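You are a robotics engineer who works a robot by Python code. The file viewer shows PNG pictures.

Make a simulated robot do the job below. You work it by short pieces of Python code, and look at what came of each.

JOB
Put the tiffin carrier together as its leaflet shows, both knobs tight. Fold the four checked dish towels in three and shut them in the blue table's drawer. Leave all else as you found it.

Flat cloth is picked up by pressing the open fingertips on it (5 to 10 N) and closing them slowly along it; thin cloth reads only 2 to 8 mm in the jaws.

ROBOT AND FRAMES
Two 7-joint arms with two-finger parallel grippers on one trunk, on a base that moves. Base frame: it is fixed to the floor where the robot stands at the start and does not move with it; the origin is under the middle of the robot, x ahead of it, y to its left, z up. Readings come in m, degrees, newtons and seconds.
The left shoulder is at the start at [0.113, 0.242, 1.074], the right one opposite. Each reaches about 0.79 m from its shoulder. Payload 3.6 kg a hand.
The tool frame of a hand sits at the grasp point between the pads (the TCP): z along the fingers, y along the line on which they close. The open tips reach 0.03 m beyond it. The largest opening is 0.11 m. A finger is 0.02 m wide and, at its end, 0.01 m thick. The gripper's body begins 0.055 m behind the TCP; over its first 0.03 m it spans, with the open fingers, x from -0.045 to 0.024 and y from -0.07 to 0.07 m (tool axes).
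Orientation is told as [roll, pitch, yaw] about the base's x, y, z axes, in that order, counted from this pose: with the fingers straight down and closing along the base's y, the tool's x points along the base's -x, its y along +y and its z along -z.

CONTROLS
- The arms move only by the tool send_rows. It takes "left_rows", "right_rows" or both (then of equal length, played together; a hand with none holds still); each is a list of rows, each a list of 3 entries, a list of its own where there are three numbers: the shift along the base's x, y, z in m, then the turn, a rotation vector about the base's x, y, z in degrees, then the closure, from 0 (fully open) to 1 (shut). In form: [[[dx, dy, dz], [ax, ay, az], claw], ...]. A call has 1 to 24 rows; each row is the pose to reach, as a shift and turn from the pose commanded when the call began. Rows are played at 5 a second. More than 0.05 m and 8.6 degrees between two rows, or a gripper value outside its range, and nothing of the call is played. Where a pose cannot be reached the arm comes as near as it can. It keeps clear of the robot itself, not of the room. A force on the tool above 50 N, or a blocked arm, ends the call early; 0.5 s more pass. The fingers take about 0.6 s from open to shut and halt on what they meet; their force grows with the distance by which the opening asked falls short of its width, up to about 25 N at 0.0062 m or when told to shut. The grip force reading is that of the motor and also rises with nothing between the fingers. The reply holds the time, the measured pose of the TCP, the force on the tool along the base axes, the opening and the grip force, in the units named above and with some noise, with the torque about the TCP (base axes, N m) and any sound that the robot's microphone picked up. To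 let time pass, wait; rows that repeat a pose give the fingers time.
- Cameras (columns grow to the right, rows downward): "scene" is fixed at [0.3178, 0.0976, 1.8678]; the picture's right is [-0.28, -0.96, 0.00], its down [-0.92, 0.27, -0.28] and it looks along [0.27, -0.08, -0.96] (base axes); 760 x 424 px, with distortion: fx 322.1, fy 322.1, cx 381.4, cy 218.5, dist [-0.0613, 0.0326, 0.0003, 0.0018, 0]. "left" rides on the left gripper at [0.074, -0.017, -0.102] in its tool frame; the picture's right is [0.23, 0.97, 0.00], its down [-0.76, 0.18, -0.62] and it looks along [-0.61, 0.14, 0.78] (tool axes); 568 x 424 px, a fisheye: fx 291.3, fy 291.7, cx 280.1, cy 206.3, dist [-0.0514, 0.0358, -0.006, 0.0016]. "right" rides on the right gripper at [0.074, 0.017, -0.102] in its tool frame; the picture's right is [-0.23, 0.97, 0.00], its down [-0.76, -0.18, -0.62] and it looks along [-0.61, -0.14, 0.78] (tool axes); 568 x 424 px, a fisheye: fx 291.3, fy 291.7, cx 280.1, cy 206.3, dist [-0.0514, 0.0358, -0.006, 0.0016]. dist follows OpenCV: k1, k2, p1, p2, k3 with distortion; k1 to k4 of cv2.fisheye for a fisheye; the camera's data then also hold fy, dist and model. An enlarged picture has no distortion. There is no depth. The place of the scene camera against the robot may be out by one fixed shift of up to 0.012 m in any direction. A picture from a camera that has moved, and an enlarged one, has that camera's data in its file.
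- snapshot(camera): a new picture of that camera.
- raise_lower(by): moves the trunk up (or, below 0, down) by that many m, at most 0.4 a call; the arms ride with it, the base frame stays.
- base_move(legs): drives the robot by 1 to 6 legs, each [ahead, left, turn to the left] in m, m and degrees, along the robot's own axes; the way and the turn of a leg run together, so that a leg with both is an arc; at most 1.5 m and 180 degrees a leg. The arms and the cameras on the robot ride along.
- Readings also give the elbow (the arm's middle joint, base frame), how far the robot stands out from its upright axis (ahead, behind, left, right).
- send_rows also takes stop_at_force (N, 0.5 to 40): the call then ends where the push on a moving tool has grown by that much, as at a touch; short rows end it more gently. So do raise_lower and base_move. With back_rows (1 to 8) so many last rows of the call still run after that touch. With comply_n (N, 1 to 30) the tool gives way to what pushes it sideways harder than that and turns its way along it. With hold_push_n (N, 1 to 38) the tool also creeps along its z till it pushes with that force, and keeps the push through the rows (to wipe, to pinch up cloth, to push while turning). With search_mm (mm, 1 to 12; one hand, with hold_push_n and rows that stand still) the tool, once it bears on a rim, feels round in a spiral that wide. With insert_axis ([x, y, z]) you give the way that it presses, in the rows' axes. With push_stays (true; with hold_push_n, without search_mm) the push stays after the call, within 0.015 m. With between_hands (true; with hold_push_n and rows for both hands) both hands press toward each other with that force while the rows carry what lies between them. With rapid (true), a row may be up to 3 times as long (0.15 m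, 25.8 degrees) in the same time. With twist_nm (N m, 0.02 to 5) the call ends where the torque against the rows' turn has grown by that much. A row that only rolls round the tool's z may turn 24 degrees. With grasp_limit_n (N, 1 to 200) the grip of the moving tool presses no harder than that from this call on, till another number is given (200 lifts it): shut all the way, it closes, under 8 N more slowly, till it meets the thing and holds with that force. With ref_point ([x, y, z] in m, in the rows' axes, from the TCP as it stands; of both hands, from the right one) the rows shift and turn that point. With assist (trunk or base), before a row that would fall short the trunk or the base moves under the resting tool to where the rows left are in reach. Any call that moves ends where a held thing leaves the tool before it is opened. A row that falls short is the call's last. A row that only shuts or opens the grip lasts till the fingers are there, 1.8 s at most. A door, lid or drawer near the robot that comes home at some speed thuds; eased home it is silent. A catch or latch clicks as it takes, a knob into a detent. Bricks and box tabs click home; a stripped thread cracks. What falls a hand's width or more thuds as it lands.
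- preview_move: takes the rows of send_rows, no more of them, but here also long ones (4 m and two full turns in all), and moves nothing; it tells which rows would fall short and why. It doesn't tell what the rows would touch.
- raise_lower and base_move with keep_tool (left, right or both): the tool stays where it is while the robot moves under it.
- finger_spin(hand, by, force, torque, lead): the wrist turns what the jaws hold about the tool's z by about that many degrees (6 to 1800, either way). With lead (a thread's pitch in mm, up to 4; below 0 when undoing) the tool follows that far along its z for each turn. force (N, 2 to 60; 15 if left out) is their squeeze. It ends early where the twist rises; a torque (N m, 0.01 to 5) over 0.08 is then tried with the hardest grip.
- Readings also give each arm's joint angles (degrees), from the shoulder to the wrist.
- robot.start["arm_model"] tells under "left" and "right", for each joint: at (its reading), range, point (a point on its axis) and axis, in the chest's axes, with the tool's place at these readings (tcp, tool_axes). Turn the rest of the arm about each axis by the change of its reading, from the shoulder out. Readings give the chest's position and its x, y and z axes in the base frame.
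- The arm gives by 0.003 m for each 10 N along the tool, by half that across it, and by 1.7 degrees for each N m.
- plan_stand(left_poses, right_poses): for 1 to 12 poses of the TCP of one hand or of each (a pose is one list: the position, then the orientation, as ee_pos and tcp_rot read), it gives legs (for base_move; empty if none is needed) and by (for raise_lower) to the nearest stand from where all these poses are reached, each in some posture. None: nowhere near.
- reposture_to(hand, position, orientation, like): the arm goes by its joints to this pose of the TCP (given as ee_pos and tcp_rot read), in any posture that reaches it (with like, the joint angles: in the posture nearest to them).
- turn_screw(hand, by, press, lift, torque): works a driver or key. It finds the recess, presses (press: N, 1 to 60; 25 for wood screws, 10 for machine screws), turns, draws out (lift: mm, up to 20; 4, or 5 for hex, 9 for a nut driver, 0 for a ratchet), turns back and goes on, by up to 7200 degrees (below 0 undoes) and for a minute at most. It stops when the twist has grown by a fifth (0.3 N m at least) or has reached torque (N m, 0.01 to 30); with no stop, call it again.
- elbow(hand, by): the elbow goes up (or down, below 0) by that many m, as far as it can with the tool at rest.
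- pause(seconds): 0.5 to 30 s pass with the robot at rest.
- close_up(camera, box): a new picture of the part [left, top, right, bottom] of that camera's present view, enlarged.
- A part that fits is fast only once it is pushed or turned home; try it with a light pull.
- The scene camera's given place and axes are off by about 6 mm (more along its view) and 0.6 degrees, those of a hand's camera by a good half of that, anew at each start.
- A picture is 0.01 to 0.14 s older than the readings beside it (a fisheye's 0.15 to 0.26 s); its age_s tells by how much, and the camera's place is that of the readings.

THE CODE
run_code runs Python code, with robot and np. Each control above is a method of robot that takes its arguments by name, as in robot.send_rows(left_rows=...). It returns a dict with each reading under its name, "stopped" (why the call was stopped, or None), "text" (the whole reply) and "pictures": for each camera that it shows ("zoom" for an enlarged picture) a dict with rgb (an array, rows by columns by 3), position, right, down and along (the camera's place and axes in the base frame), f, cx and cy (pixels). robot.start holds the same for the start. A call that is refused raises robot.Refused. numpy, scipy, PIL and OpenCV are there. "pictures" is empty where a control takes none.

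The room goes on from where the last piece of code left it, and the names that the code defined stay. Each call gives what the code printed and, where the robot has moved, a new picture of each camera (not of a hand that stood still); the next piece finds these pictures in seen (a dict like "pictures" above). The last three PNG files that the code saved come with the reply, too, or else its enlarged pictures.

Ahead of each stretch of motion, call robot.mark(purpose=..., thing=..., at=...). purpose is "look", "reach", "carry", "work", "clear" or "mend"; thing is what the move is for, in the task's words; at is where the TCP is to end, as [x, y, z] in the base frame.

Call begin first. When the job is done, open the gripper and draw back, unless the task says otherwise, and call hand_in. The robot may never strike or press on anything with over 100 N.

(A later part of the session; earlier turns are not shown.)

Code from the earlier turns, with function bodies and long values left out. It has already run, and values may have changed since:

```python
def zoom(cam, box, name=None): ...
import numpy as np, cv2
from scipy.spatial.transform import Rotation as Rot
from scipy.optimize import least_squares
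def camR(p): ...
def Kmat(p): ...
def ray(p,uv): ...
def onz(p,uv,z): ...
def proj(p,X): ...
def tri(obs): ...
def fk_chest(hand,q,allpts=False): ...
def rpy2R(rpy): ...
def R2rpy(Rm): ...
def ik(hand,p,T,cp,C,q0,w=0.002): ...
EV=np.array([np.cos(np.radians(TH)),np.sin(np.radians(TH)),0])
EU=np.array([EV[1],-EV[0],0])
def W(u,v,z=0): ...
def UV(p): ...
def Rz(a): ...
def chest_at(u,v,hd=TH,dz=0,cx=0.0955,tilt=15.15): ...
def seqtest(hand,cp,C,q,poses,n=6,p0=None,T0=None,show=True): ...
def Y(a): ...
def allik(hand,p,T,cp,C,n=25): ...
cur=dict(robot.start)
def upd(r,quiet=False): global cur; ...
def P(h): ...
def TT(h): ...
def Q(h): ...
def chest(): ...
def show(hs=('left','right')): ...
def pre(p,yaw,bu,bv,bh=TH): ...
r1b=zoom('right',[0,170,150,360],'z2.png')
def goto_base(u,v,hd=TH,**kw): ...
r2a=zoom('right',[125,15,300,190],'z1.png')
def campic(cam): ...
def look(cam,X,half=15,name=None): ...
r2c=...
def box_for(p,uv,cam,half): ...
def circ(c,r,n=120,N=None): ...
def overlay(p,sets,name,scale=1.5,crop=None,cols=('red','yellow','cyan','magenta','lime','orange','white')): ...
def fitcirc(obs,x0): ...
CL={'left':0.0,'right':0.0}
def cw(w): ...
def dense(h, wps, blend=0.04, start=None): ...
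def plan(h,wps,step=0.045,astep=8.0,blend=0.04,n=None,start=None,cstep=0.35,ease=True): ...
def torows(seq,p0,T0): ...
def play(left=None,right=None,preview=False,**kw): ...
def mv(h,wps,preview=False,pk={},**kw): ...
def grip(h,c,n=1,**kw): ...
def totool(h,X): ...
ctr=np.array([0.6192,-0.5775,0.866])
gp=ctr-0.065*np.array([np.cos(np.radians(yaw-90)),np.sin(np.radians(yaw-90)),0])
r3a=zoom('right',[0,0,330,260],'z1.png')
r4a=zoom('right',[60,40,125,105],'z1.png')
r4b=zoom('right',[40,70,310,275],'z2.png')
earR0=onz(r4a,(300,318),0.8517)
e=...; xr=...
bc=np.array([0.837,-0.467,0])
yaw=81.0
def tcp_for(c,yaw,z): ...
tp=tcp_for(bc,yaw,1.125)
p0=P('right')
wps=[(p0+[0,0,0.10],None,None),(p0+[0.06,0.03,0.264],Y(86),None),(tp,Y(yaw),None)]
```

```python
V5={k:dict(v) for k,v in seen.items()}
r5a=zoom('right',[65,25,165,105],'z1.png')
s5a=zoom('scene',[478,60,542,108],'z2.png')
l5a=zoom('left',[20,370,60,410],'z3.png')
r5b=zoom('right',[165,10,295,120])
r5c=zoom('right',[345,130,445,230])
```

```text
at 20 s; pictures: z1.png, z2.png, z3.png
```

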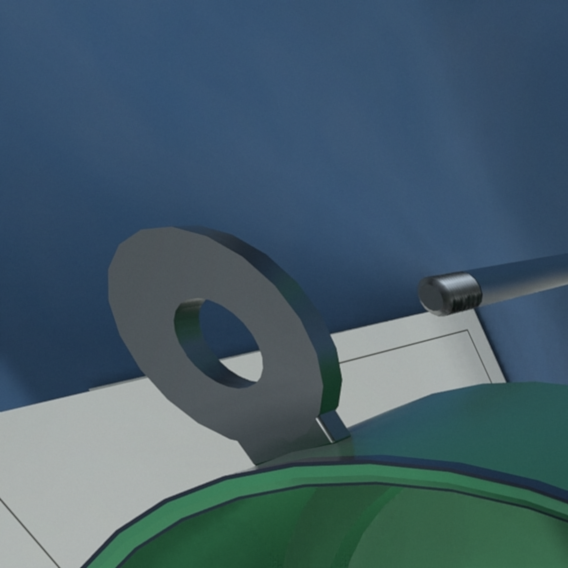

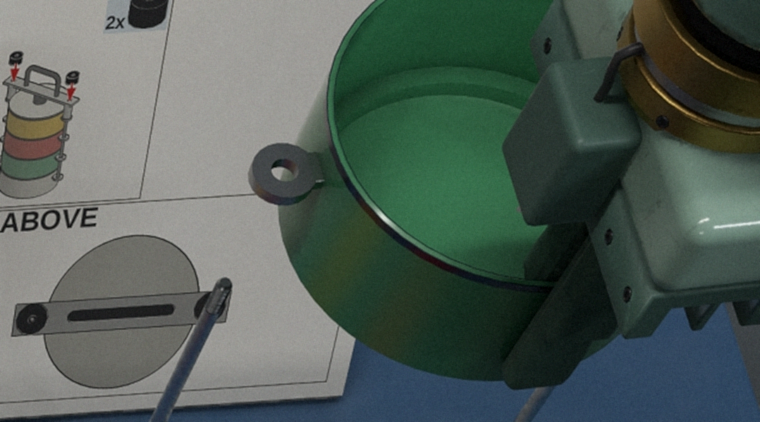

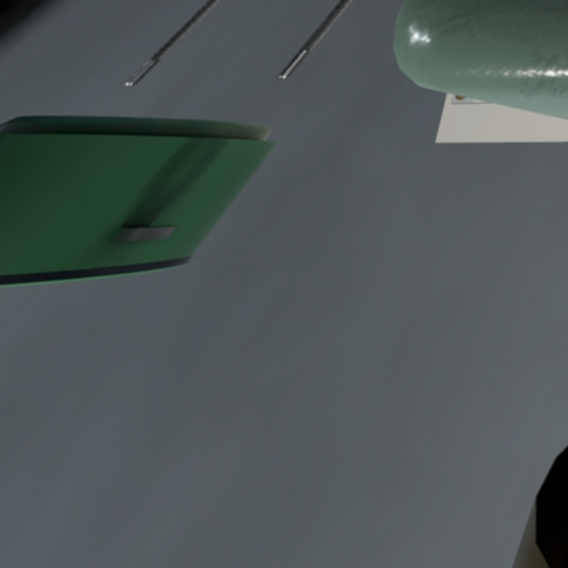

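```python
tipR,e=tri([(r5a,(433,295)),(r2c,(141,47))]); print('tipR',tipR,e)
print('tipR via left',tri([(r5a,(433,295)),(l5a,(129,85))]))
print('tipR at 1.057',onz(r5a,(433,295),1.057))
eR=P('right')+TT('right')@np.array([0.0784,-0.0665,0.009]); print('earR pred',eR,'seen',onz(r5a,(219,343),eR[2]))
def shifted(p,d=(0.014,0.015,0)):
    q=dict(p); q['position']=np.array(p['position'])+d; return q
eL,e1=tri([(shifted(s5a),(284,170)),(l5a,(146,240))]); tL,e2=tri([(shifted(s5a),(224,283)),(l5a,(283,78))])
print('earL',eL,e1,'tipL',tL,e2,'diff',eL-tL)
print('earL pred',P('right')+TT('right')@np.array([-0.078,-0.066,0.009]))
overlay(r5b,[circ([0.837,-0.467,0.864],0.065)],'z1.png')
overlay(r5c,[circ([0.659,-0.214,0.864],0.065)],'z2.png')
```

```text
tipR [ 0.828  -0.5441  1.0559] [0.0009517907243207442, 0.0009517907243208209]
tipR via left (array([ 0.8296, -0.5443,  1.059 ]), [0.002432634490343569, 0.002432634490343584])
tipR at 1.057 [ 0.8279 -0.5449  1.057 ]
earR pred [ 0.8249 -0.5442  1.1162] seen [ 0.825  -0.5439  1.1162]
earL [ 0.8483 -0.3813  1.1215] [0.004674461789508431, 0.0046744617895082925] tipL [ 0.8515 -0.3841  1.0592] [0.0038991700064947153, 0.0038991700064948845] diff [-0.0032  0.0028  0.0623]
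earL pred [ 0.8494 -0.3898  1.1159]
at 20 s; pictures: z1.png, z2.png
```

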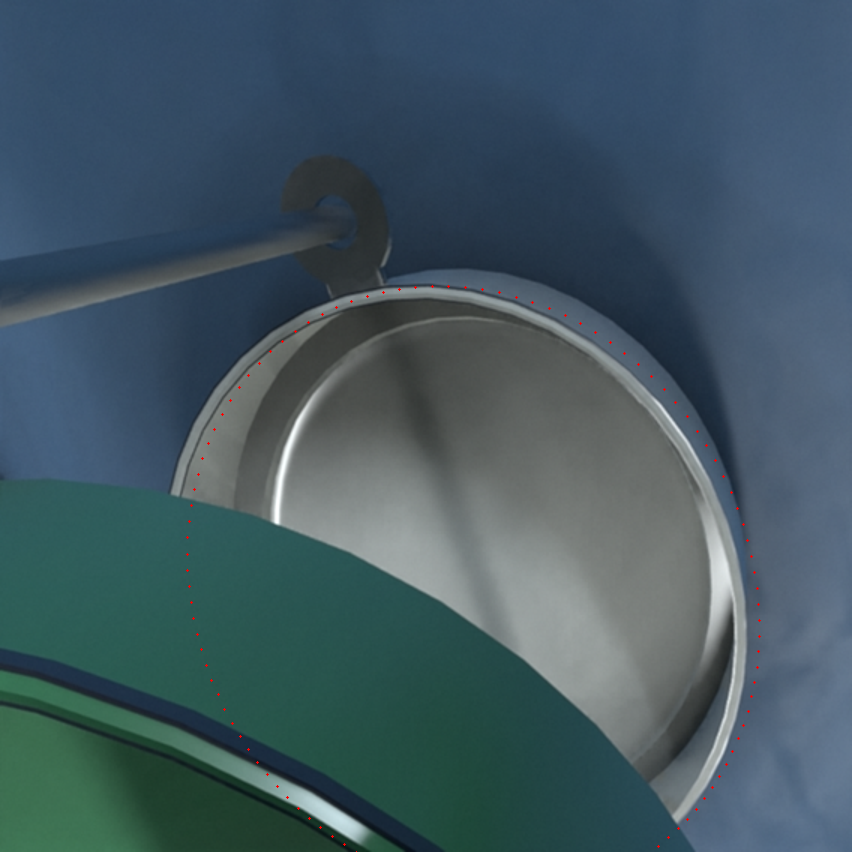

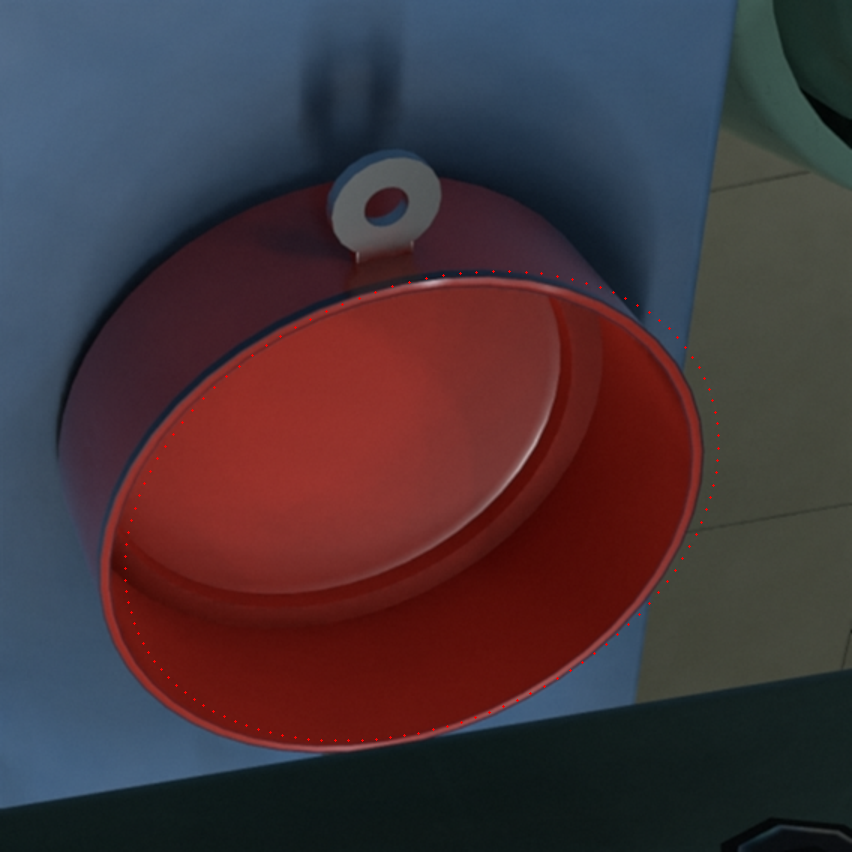

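```python
p=P('right')+[0.003,-0.0008,-0.051]
r=mv('right',[(p,Y(81.0),None)],pk=dict(step=0.02)); show(['right'])
r6a=zoom('right',[60,40,125,105],'z1.png')
s6a=zoom('scene',[478,82,502,100],'z2.png')
l6a=zoom('left',[24,378,32,386],'z3.png')
```

```text
>> right joints allow a turn about the tool's z of: [100.0, -270.0]
right p [ 0.7746 -0.4575  1.0737] uv [1.0977 0.2482 1.0737] rot [0.0, 0.2, 80.8] F [0.0, 0.0, -1.6] M [0.02, 0.11, 0.0] w 0.0036 g 24.9 q [ 105.   44.  -78.   90. -136.  134.   87.] el [1.28 0.04 1.19]
t 21.8 base [0.2845, -0.1227, -8.9] [ 0.8474 -0.29  ] chest [0.3459, -0.1328, 1.1609] tilt 9.9
at 22 s; pictures: scene, right, z1.png, z2.png, z3.png
```

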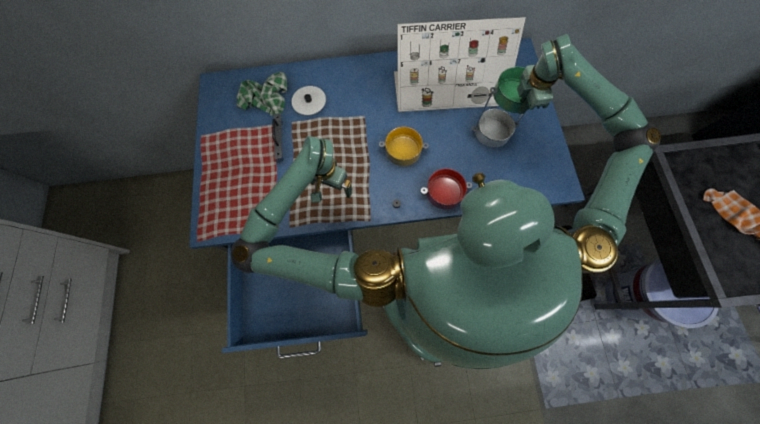

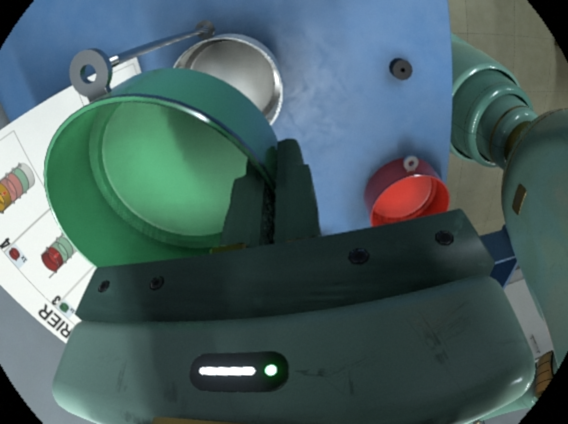

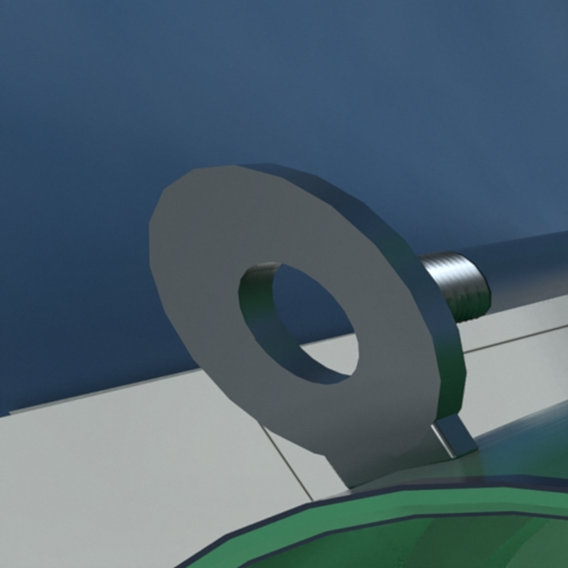

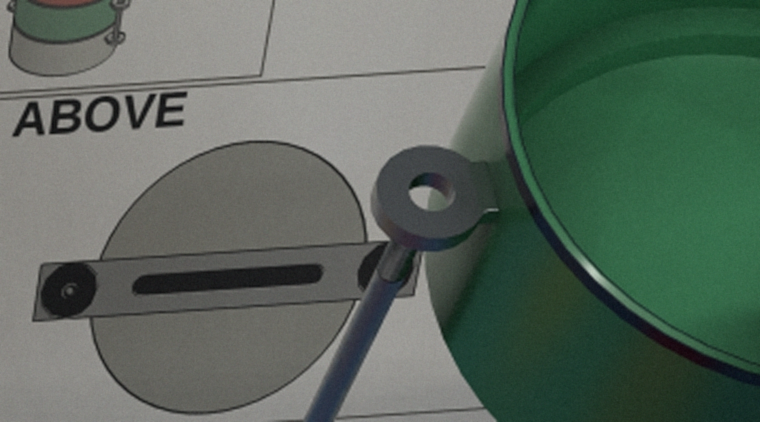

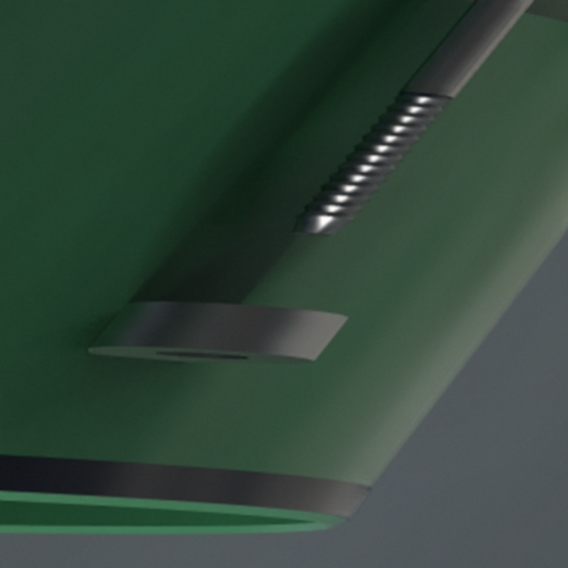

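```python
p=P('right')+[0.0007,0,-0.022]
r=mv('right',[(P('right')+[0.0007,0,-0.004],None,None),(p,None,None)],pk=dict(step=0.005,blend=0),stop_at_force=3); show(['right'])
r7a=zoom('right',[60,40,125,105],'z1.png')
l7a=zoom('left',[24,378,32,386],'z3.png')
```

```text
>> right joints allow a turn about the tool's z of: [100.0, -270.0]
right p [ 0.7755 -0.4572  1.0526] uv [1.0973 0.2491 1.0526] rot [0.0, 0.2, 80.9] F [0.0, -0.1, -1.7] M [0.03, 0.11, -0.01] w 0.0036 g 24.7 q [ 102.   44.  -77.   91. -137.  132.   89.] el [1.28 0.04 1.17]
t 24.0 base [0.2845, -0.1227, -8.9] [ 0.8474 -0.29  ] chest [0.3459, -0.1328, 1.1609] tilt 9.9
at 24 s; pictures: scene, right, z1.png, z3.png
```

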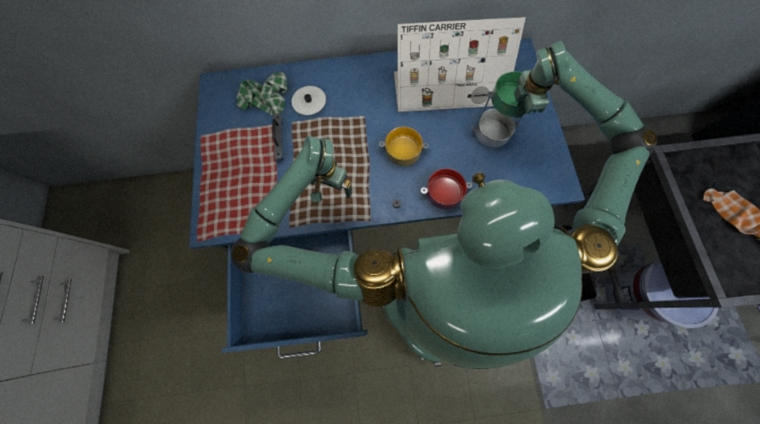

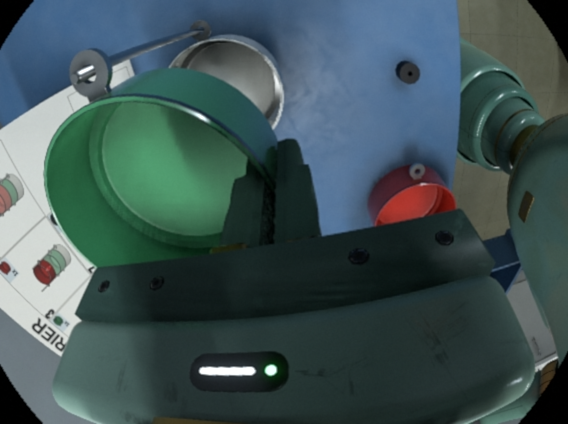

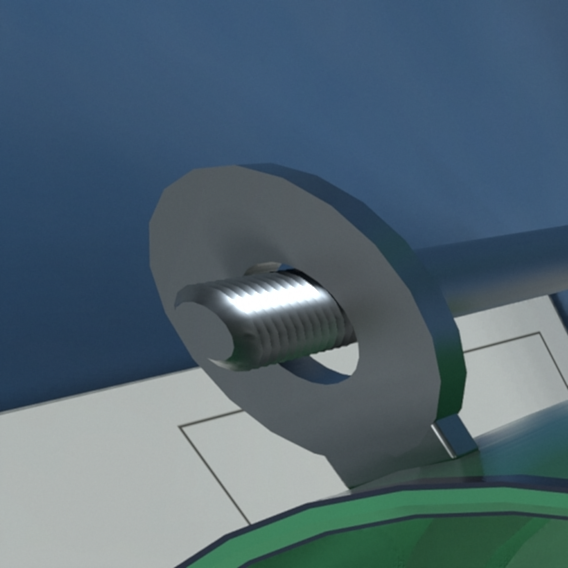

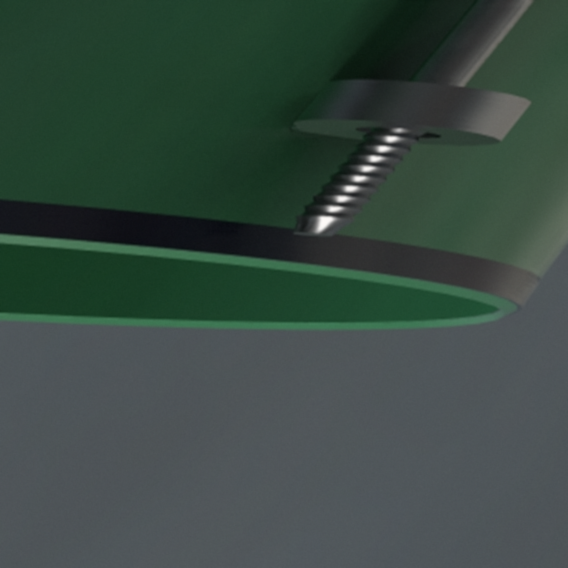

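```python
TIN_XY=P('right').copy()
p=P('right'); p[2]=0.926
r=mv('right',[(p,None,None)],pk=dict(step=0.018)); show(['right'])
if not r['stopped']:
    p[2]=0.900
    r=mv('right',[(p,None,None)],pk=dict(step=0.004),stop_at_force=4); show(['right'])
l8=look('left',[0.837,-0.467,0.87],22,'z1.png')
s8=zoom('scene',[465,92,535,152],'z2.png')
```

```text
>> right joints allow a turn about the tool's z of: [90.0, -280.0]
right p [ 0.7753 -0.4574  0.9252] uv [1.0975 0.2489 0.9252] rot [-0.2, 0.2, 80.9] F [0.1, 0.0, -1.6] M [0.01, 0.13, 0.01] w 0.0036 g 24.7 q [  84.   45.  -75.   93. -140.  116.   98.] el [1.29 0.03 1.1 ]
t 26.2 base [0.2845, -0.1227, -8.9] [ 0.8474 -0.29  ] chest [0.346, -0.1329, 1.1609] tilt 9.9
STOPPED: stopped in row 7 (right hand): the force on the tool changed by as much as was asked; the commanded pose now lies on the row's line, as far along as the tool got
  >> right joints allow a turn about the tool's z of: [90.0, -280.0]
  >> stopped in row 7 (right hand): the force on the tool changed by as much as was asked; the commanded pose now lies on the row's line, as far along as the tool got
right p [ 0.7751 -0.4571  0.9079] uv [1.0972 0.2486 0.9079] rot [-0.2, 0.2, 81.0] F [0.1, -0.1, -0.7] M [0.03, 0.14, 0.01] w 0.0036 g 25.4 q [  82.   44.  -75.   92. -140.  114.   98.] el [1.28 0.03 1.09]
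t 28.2 base [0.2845, -0.1227, -8.9] [ 0.8474 -0.29  ] chest [0.3458, -0.1328, 1.1609] tilt 9.9
at 28 s; pictures: scene, right, z1.png, z2.png
```

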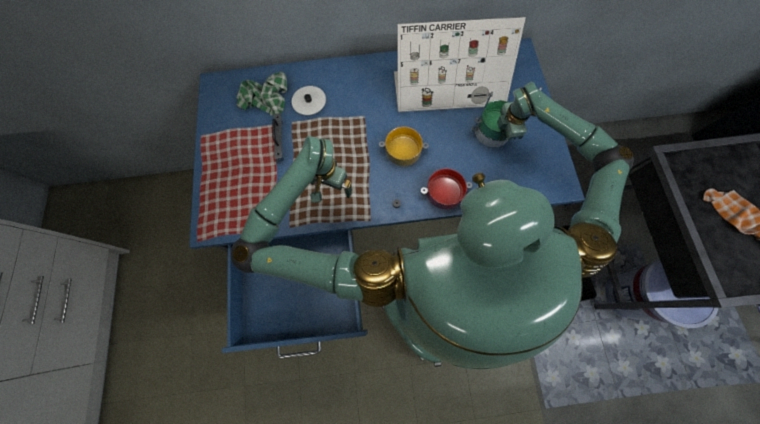

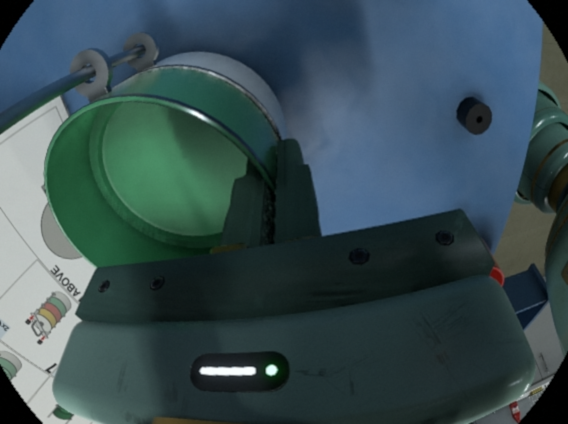

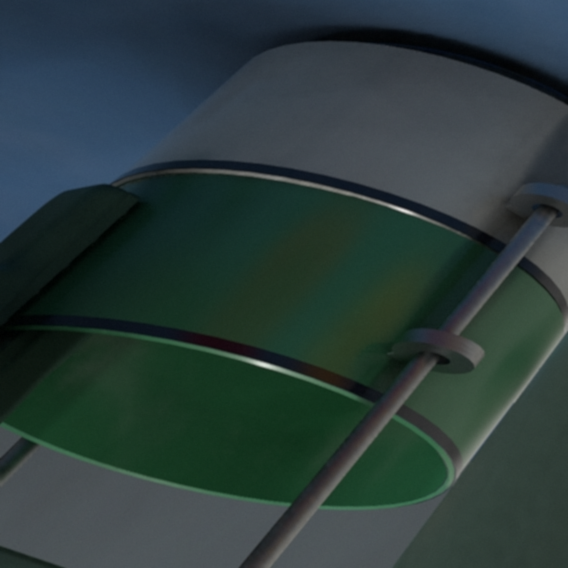

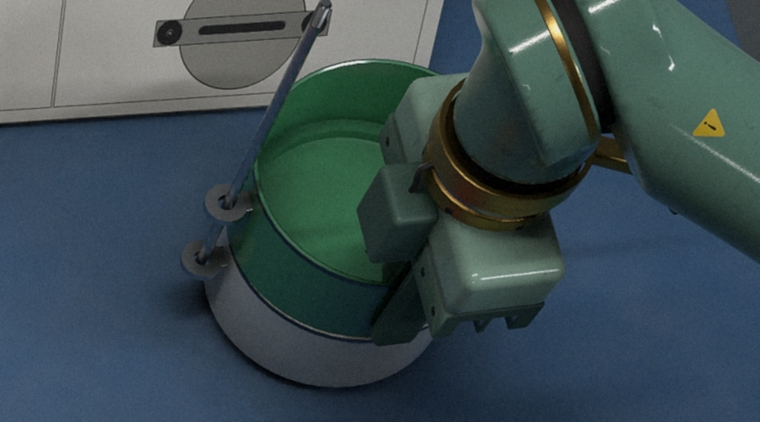

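```python
def rimfit(p,pts,z,scale=1.0):
    X=onz(p,np.array(pts,float)/scale,z)
    s=least_squares(lambda c:np.hypot(X[:,0]-c[0],X[:,1]-c[1])-c[2],[X[:,0].mean(),X[:,1].mean(),0.065]); return s.x,np.abs(s.fun).max()
c,e=rimfit(r5c,[(105,580),(150,445),(280,330),(440,282),(600,300),(695,430),(660,590),(520,700),(330,749),(170,705)],0.864,1.5); print(c,e)
ear=onz(r5c,(257.3,137.3),0.8517); d=c[:2]-ear[:2]; print(ear,np.linalg.norm(d),np.degrees(np.arctan2(d[1],d[0])))
yaw=81.4
gp=tcp_for([c[0],c[1],0],yaw,0.861)
robot.mark(purpose='clear',thing='green tin',at=list(P('right')+[0,0,0.055]))
grip('right',cw(0.035))
p0=P('right')
robot.mark(purpose='reach',thing='red tin',at=list(gp))
wps=[(p0+[0,0,0.06],None,None),(p0-0.11*EV-0.01*EU+[0,0,0.065],None,cw(0.04)),(gp+[0,0,0.085],Y(yaw),None),(gp,None,None)]
mv('right',wps,preview=True)
r=mv('right',wps,pk=dict(step=0.04,blend=0.025)); show(['right'])
```

```text
[ 0.663  -0.213   0.0659] 0.001667302180389879
[ 0.6513 -0.2905  0.8517] 0.07835220018277052 81.43761026798337
PREVIEW every row is in reach
  >> right joints allow a turn about the tool's z of: [30.0, -360.0]
right p [ 0.5978 -0.2036  0.8613] uv [0.8761 0.0323 0.8613] rot [-0.2, 0.0, 81.5] F [0.1, 0.0, 0.1] M [0.0, 0.02, 0.0] w 0.0406 g 0.0 q [  73.   19.  -88.  123. -157.  122.  149.] el [1.16 0.07 1.02]
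t 31.9 base [0.2845, -0.1227, -8.9] [ 0.8474 -0.29  ] chest [0.3456, -0.1327, 1.1614] tilt 9.9
at 32 s; pictures: scene, right
```

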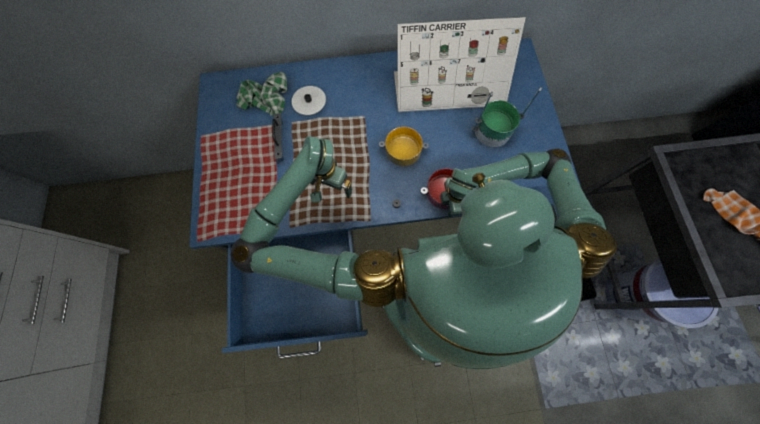

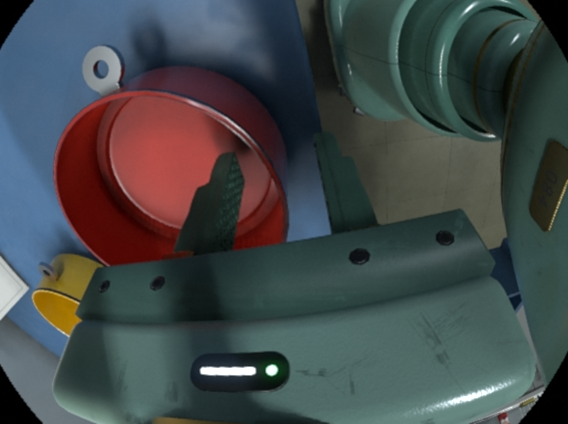

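```python
r9b=zoom('right',[40,70,310,275],'z2.png')
r9a=zoom('right',[60,40,125,105],'z1.png')
r9c=zoom('right',[300,0,568,260],'z3.png')
```

```text
at 32 s; pictures: z2.png, z1.png, z3.png
```

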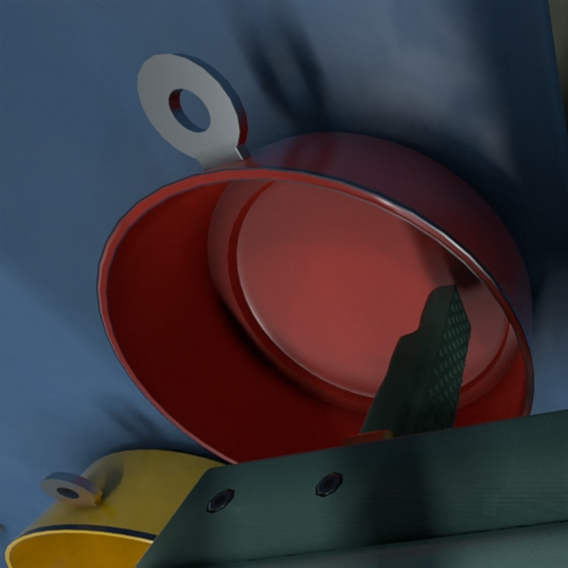

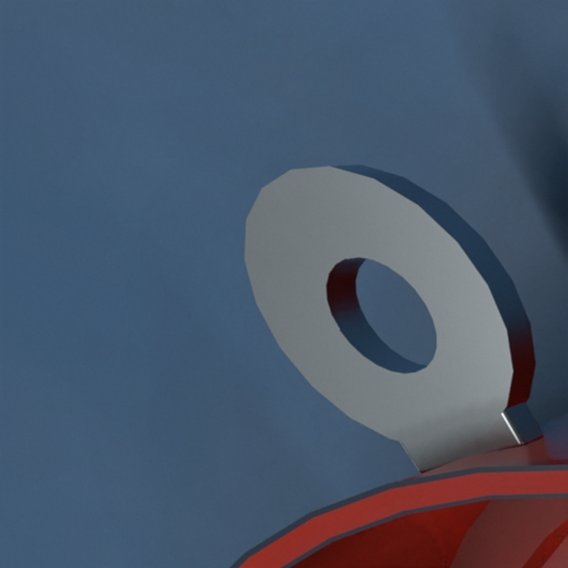

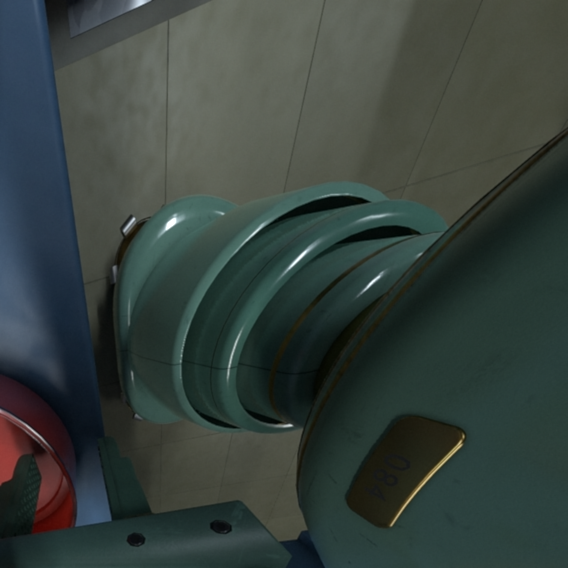

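```python
def tinfit(pr,pts,pe,euv,h='right',tilt=False):
    # pose in the tool frame: centre of rim (x,y,z), ear angle
    def f(x):
        zr=x[2]; X=onz(pr,np.array(pts,float),zr)
        E=onz(pe,euv,zr-0.0123)
        return np.r_[np.hypot(X[:,0]-x[0],X[:,1]-x[1])-0.0654, 2*(np.hypot(E[0]-x[0],E[1]-x[1])-0.0787)]
    X=onz(pr,np.array(pts,float),P(h)[2]+0.003)
    s=least_squares(f,[X[:,0].mean(),X[:,1].mean(),P(h)[2]+0.003],x_scale=0.01); x=s.x
    E=onz(pe,euv,x[2]-0.0123); return x,E,np.degrees(np.arctan2(x[1]-E[1],x[0]-E[0])),np.abs(s.fun).max()
x,E,a,e=tinfit(r9b,[(103,290),(115,240),(160,195),(250,173),(340,187),(420,220),(480,272),(520,335),(531,385),(125,360),(170,418),(230,462)],r9a,(382,315))
print(x,E,a,e,totool('right',x),totool('right',E))
print('green',tinfit(r4b,[(75,300),(90,235),(130,200),(230,179),(330,194),(400,227),(470,280),(505,325),(100,370),(150,425),(200,464)],r4a,(300,318)))
print('yellow ear',tri([(r9b,(68,492)),(r1b,(255,191))]))
# trunk outline: intersect rays with the robot's mid plane
b=cur['robot x, y, heading']; nl=Rz(b[2])@np.array([0,1.,0]); fw=Rz(b[2])@np.array([1.,0,0]); o=np.array([b[0],b[1],0])
for uv in [(120,352),(172,362),(215,368),(268,372),(315,375),(298,470),(400,470)]:
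    d=ray(r9c,uv)[0]; t=(o-r9c['position'])@nl/(d@nl); X=r9c['position']+t*d; print(uv,'ahead',round((X-o)@fw,3),'z',round(X[2],3))
```

```text
[ 0.6608 -0.2114  0.8595] [ 0.6488 -0.2892  0.8472] 81.27775795732 0.0011340357293953274 [-0.0016 -0.0634  0.002 ] [ 0.0771 -0.0631  0.0143]
green (array([ 0.6205, -0.5771,  0.864 ]), array([ 0.6229, -0.6558,  0.8517]), np.float64(91.76074116646447), np.float64(0.0010648973344810353))
yellow ear (array([ 0.8402, -0.1918,  0.8444]), [0.0002773583977940311, 0.00027735839779396136])
(120, 352) ahead 0.2 z 0.266
(172, 362) ahead 0.147 z 0.497
(215, 368) ahead 0.119 z 0.59
(268, 372) ahead 0.089 z 0.654
(315, 375) ahead 0.069 z 0.694
(298, 470) ahead 0.185 z 0.839
(400, 470) ahead 0.144 z 0.853
at 32 s; pictures: none, as the robot has not moved
```

```python
p=P('right')+TT('right')@np.array([-0.001,0.0022,0.005])
r=play(right=[(p,TT('right'),cw(0.03)),(p,TT('right'),1.0),(p,TT('right'),1.0),(p,TT('right'),1.0)]); show(['right'])
r10a=zoom('right',[60,40,125,105],'z1.png')
r10b=zoom('right',[40,70,310,275],'z2.png')
```

```text
>> right joints allow a turn about the tool's z of: [20.0, -360.0]
right p [ 0.5961 -0.2017  0.8575] uv [0.8745 0.0303 0.8575] rot [0.0, 0.0, 81.5] F [-0.5, 0.7, 1.2] M [0.0, 0.13, 0.0] w 0.0036 g 24.9 q [  73.   19.  -88.  123. -157.  121.  150.] el [1.16 0.06 1.02]
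t 33.0 base [0.2845, -0.1227, -8.9] [ 0.8474 -0.29  ] chest [0.3455, -0.1326, 1.1614] tilt 9.9
at 33 s; pictures: scene, right, z1.png, z2.png
```

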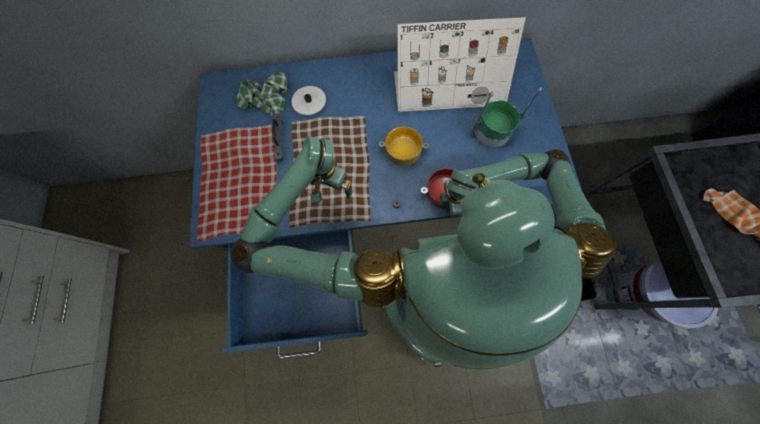

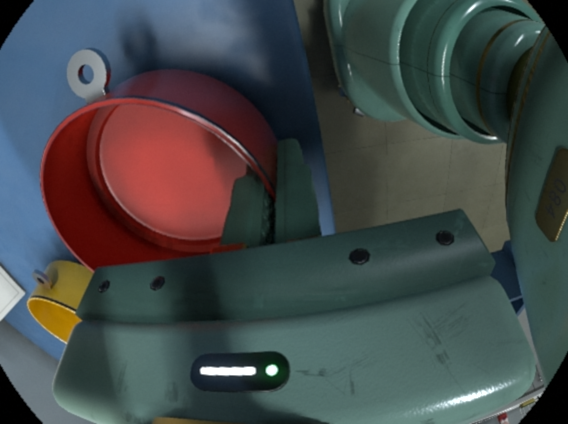

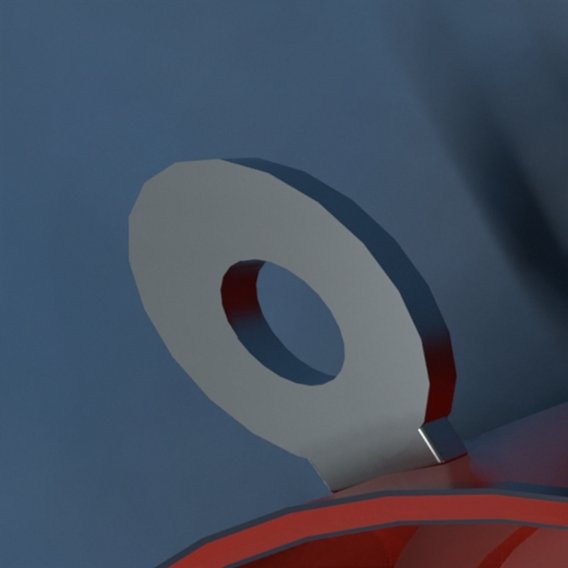

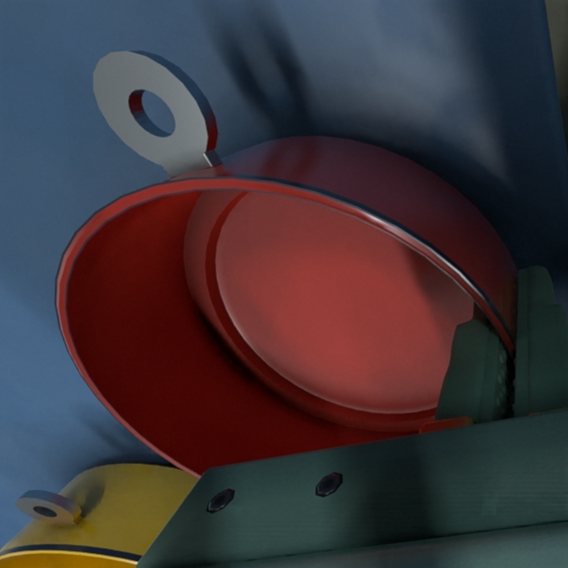

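```python
top=TIN_XY.copy(); top[2]=1.13; low=TIN_XY.copy(); low[2]=1.074
robot.mark(purpose='carry',thing='red tin',at=[TIN_XY[0],TIN_XY[1],0.953])
p0=P('right')
wps=[(p0+[0,0,0.08],None,None),(W(1.03,0.11,1.13),Y(81),None),(top,None,None),(low,None,None)]
mv('right',wps,preview=True)
s=plan('right',wps[:3]+[(top-[0,0,0.03],None,None)],blend=0.025,step=0.045)
s+= [(top-[0,0,0.045],s[-1][1],1.0),(low,s[-1][1],1.0)]
r=play(right=s); show(['right'])
r6a=zoom('right',[60,40,125,105],'z1.png')
s6a=zoom('scene',[478,82,502,100],'z2.png')
l6a=zoom('left',[24,378,32,386],'z3.png')
```

```text
PREVIEW every row is in reach
  >> right joints allow a turn about the tool's z of: [100.0, -270.0]
right p [ 0.7752 -0.4574  1.0732] uv [1.0975 0.2488 1.0732] rot [0.2, 0.0, 80.8] F [0.0, 0.0, -1.8] M [0.02, 0.12, 0.0] w 0.0036 g 25.3 q [ 108.   44.  -83.   89. -131.  130.   90.] el [1.28 0.04 1.2 ]
t 36.5 base [0.2845, -0.1227, -8.9] [ 0.8474 -0.29  ] chest [0.3457, -0.1327, 1.1614] tilt 9.9
at 36 s; pictures: scene, right, z1.png, z2.png, z3.png
```

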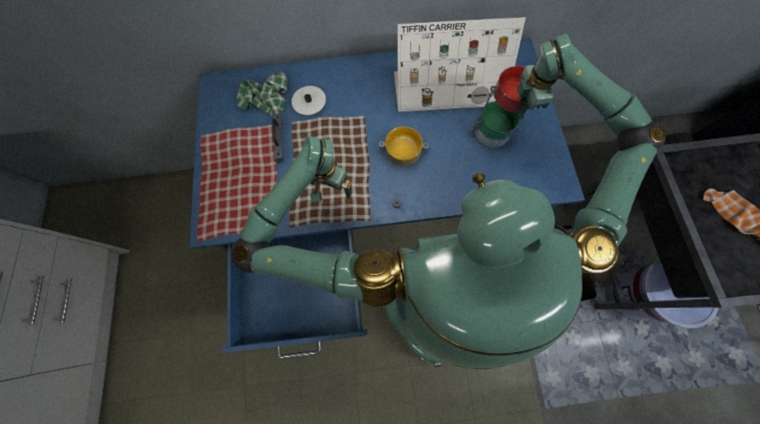

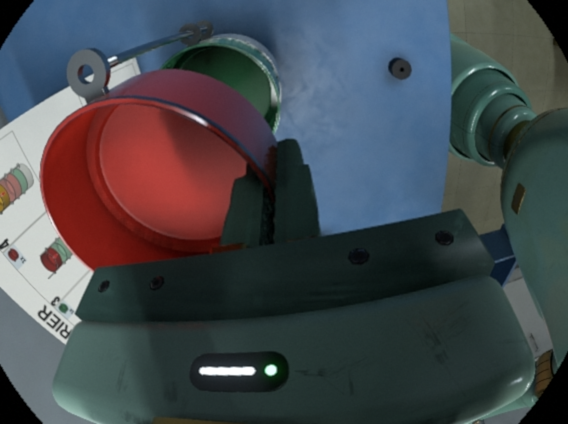

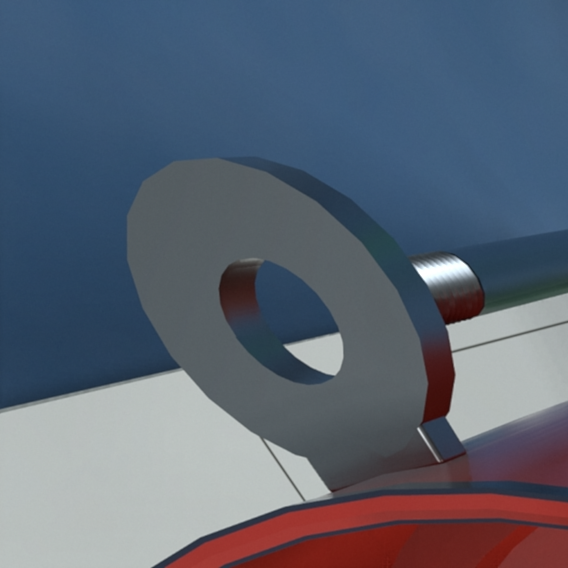

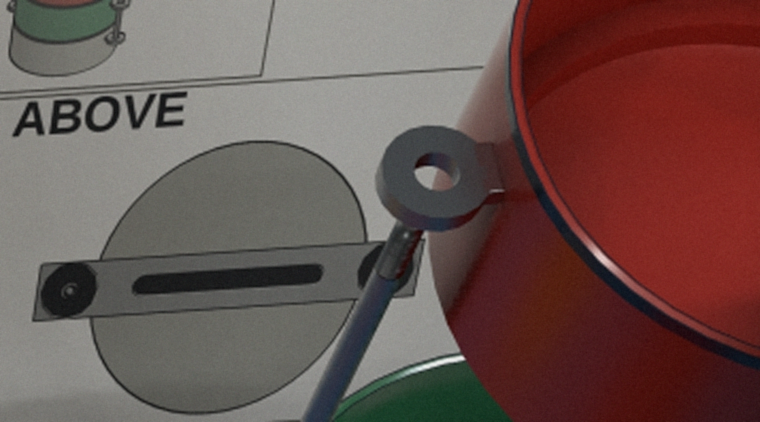

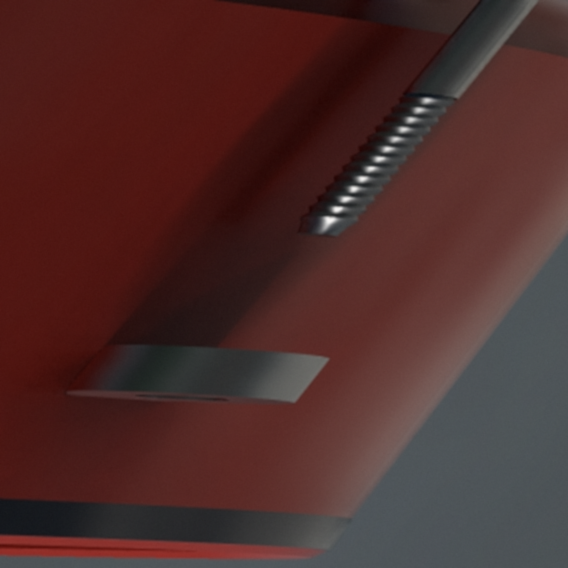

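```python
def thread_and_seat(zseat,dxy=(0,0,0),zpass=1.052):
    p=P('right')+np.array(dxy); a=p.copy(); a[2]-=0.004; p[2]=zpass
    r=mv('right',[(a,None,None),(p,None,None)],pk=dict(step=0.005,blend=0),stop_at_force=3); show(['right'])
    if r['stopped']: return r
    p[2]=zseat+0.014
    r=mv('right',[(p,None,None)],pk=dict(step=0.018)); show(['right'])
    if r['stopped']: return r
    p[2]=zseat-0.010
    r=mv('right',[(p,None,None)],pk=dict(step=0.004),stop_at_force=4); show(['right']); return r
r=thread_and_seat(0.952,(0.0003,0,0))
l8=look('left',[0.837,-0.467,0.91],22,'z1.png')
ry=look('right',[0.86,-0.125,0.86],35,'z2.png')
ly=look('left',[0.86,-0.125,0.86],35,'z3.png')
```

```text
>> right joints allow a turn about the tool's z of: [100.0, -270.0]
right p [ 0.7759 -0.4573  1.0519] uv [1.0973 0.2495 1.0519] rot [0.2, 0.0, 80.9] F [0.1, -0.1, -1.8] M [0.02, 0.13, 0.0] w 0.0036 g 25.4 q [ 105.   44.  -82.   90. -131.  127.   92.] el [1.28 0.04 1.18]
t 37.9 base [0.2845, -0.1227, -8.9] [ 0.8474 -0.29  ] chest [0.3457, -0.1328, 1.1614] tilt 9.9
  >> right joints allow a turn about the tool's z of: [90.0, -280.0]
right p [ 0.7754 -0.458   0.9656] uv [1.0981 0.2491 0.9656] rot [-0.1, 0.1, 81.0] F [0.0, -0.2, -1.7] M [0.03, 0.12, 0.01] w 0.0036 g 25.1 q [  93.   46.  -81.   93. -134.  116.   98.] el [1.29 0.03 1.14]
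t 39.8 base [0.2845, -0.1227, -8.9] [ 0.8474 -0.29  ] chest [0.3459, -0.1328, 1.1614] tilt 9.9
STOPPED: stopped in row 6 (right hand): the force on the tool changed by as much as was asked; the commanded pose now lies on the row's line, as far along as the tool got
  >> right joints allow a turn about the tool's z of: [90.0, -280.0]
  >> stopped in row 6 (right hand): the force on the tool changed by as much as was asked; the commanded pose now lies on the row's line, as far along as the tool got
right p [ 0.7756 -0.4568  0.953 ] uv [1.0968 0.2491 0.953 ] rot [-0.1, 0.1, 80.9] F [-0.1, 0.3, -0.6] M [-0.02, 0.11, 0.0] w 0.0036 g 24.9 q [  91.   45.  -81.   93. -134.  115.   99.] el [1.29 0.03 1.13]
t 41.5 base [0.2845, -0.1227, -8.9] [ 0.8474 -0.29  ] chest [0.3456, -0.1328, 1.1614] tilt 9.9
at 42 s; pictures: scene, right, z1.png, z2.png, z3.png
```

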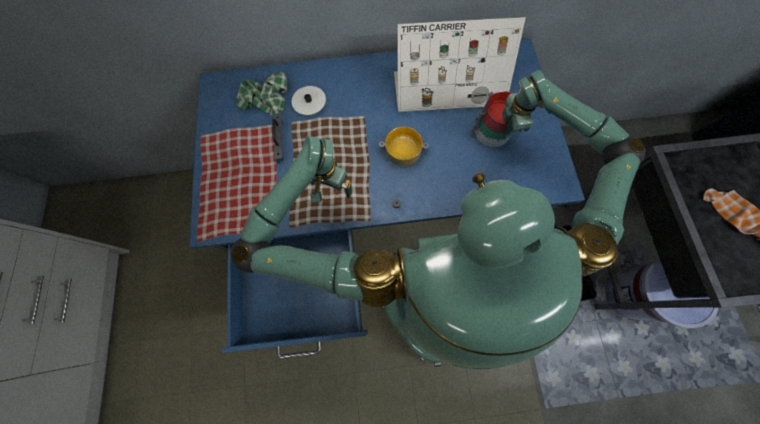

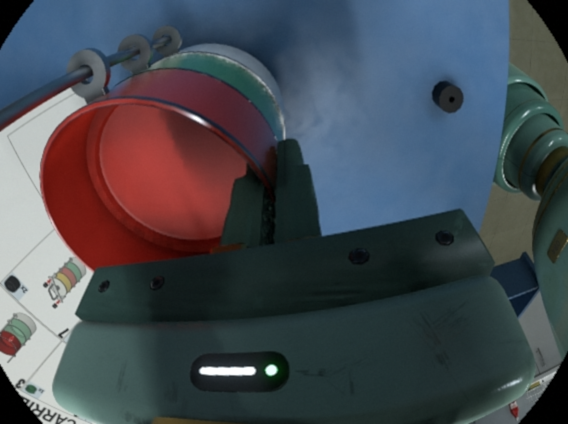

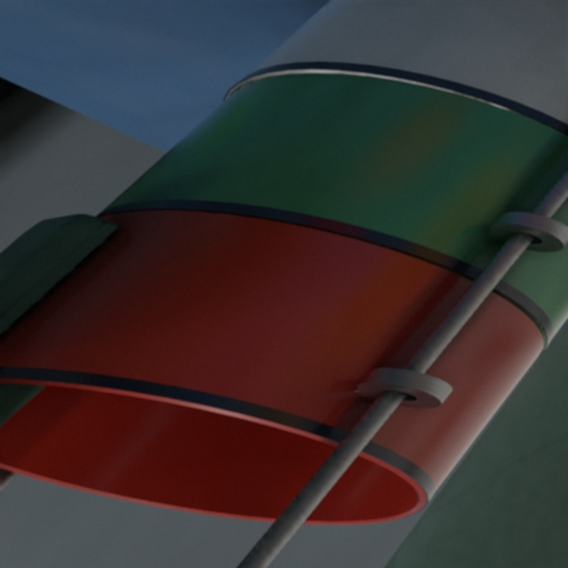

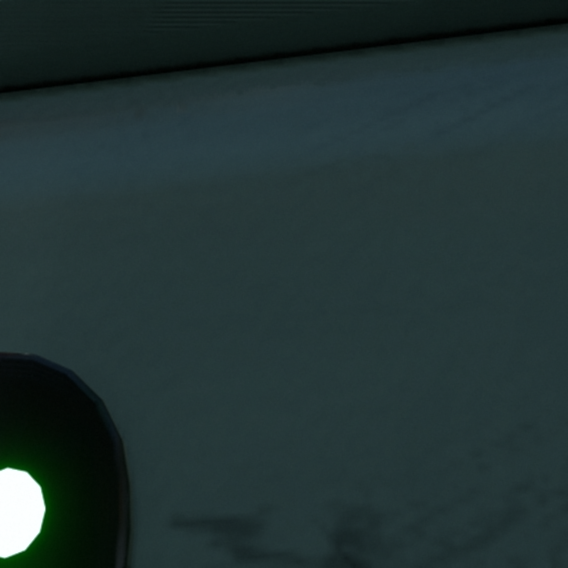

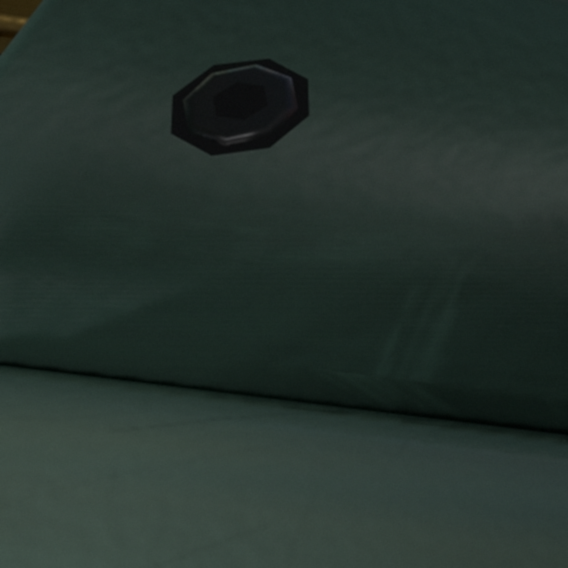

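```python
yaw=71.0
gp=tcp_for([0.863,-0.119,0],yaw,0.860)
robot.mark(purpose='clear',thing='red tin',at=list(P('right')+[0,0,0.055]))
grip('right',cw(0.035))
p0=P('right')
robot.mark(purpose='reach',thing='yellow tin',at=list(gp))
wps=[(p0+[0,0,0.055],None,None),(p0-0.10*EV-0.01*EU+[0,0,0.06],None,cw(0.04)),(W(0.90,0.15,0.98),Y(75),None),(gp+[0,0,0.075],Y(yaw),None),(gp,None,None)]
mv('right',wps,preview=True)
r=mv('right',wps,pk=dict(step=0.04,blend=0.025)); show(['right'])
r9b=zoom('right',[40,70,310,275],'z2.png')
r9a=zoom('right',[60,40,125,105],'z1.png')
```

```text
PREVIEW every row is in reach
  >> right joints allow a turn about the tool's z of: [40.0, -310.0]
right p [ 0.8008 -0.0967  0.8604] uv [0.7375 0.2151 0.8604] rot [0.0, -0.3, 71.2] F [0.0, 0.0, 0.0] M [0.01, 0.0, 0.01] w 0.0384 g 0.1 q [  83.  -12.  -85.   55. -142.  105.  134.] el [0.99 0.08 1.07]
t 45.6 base [0.2845, -0.1227, -8.9] [ 0.8474 -0.29  ] chest [0.3454, -0.1326, 1.1622] tilt 9.8
at 46 s; pictures: scene, right, z2.png, z1.png
```

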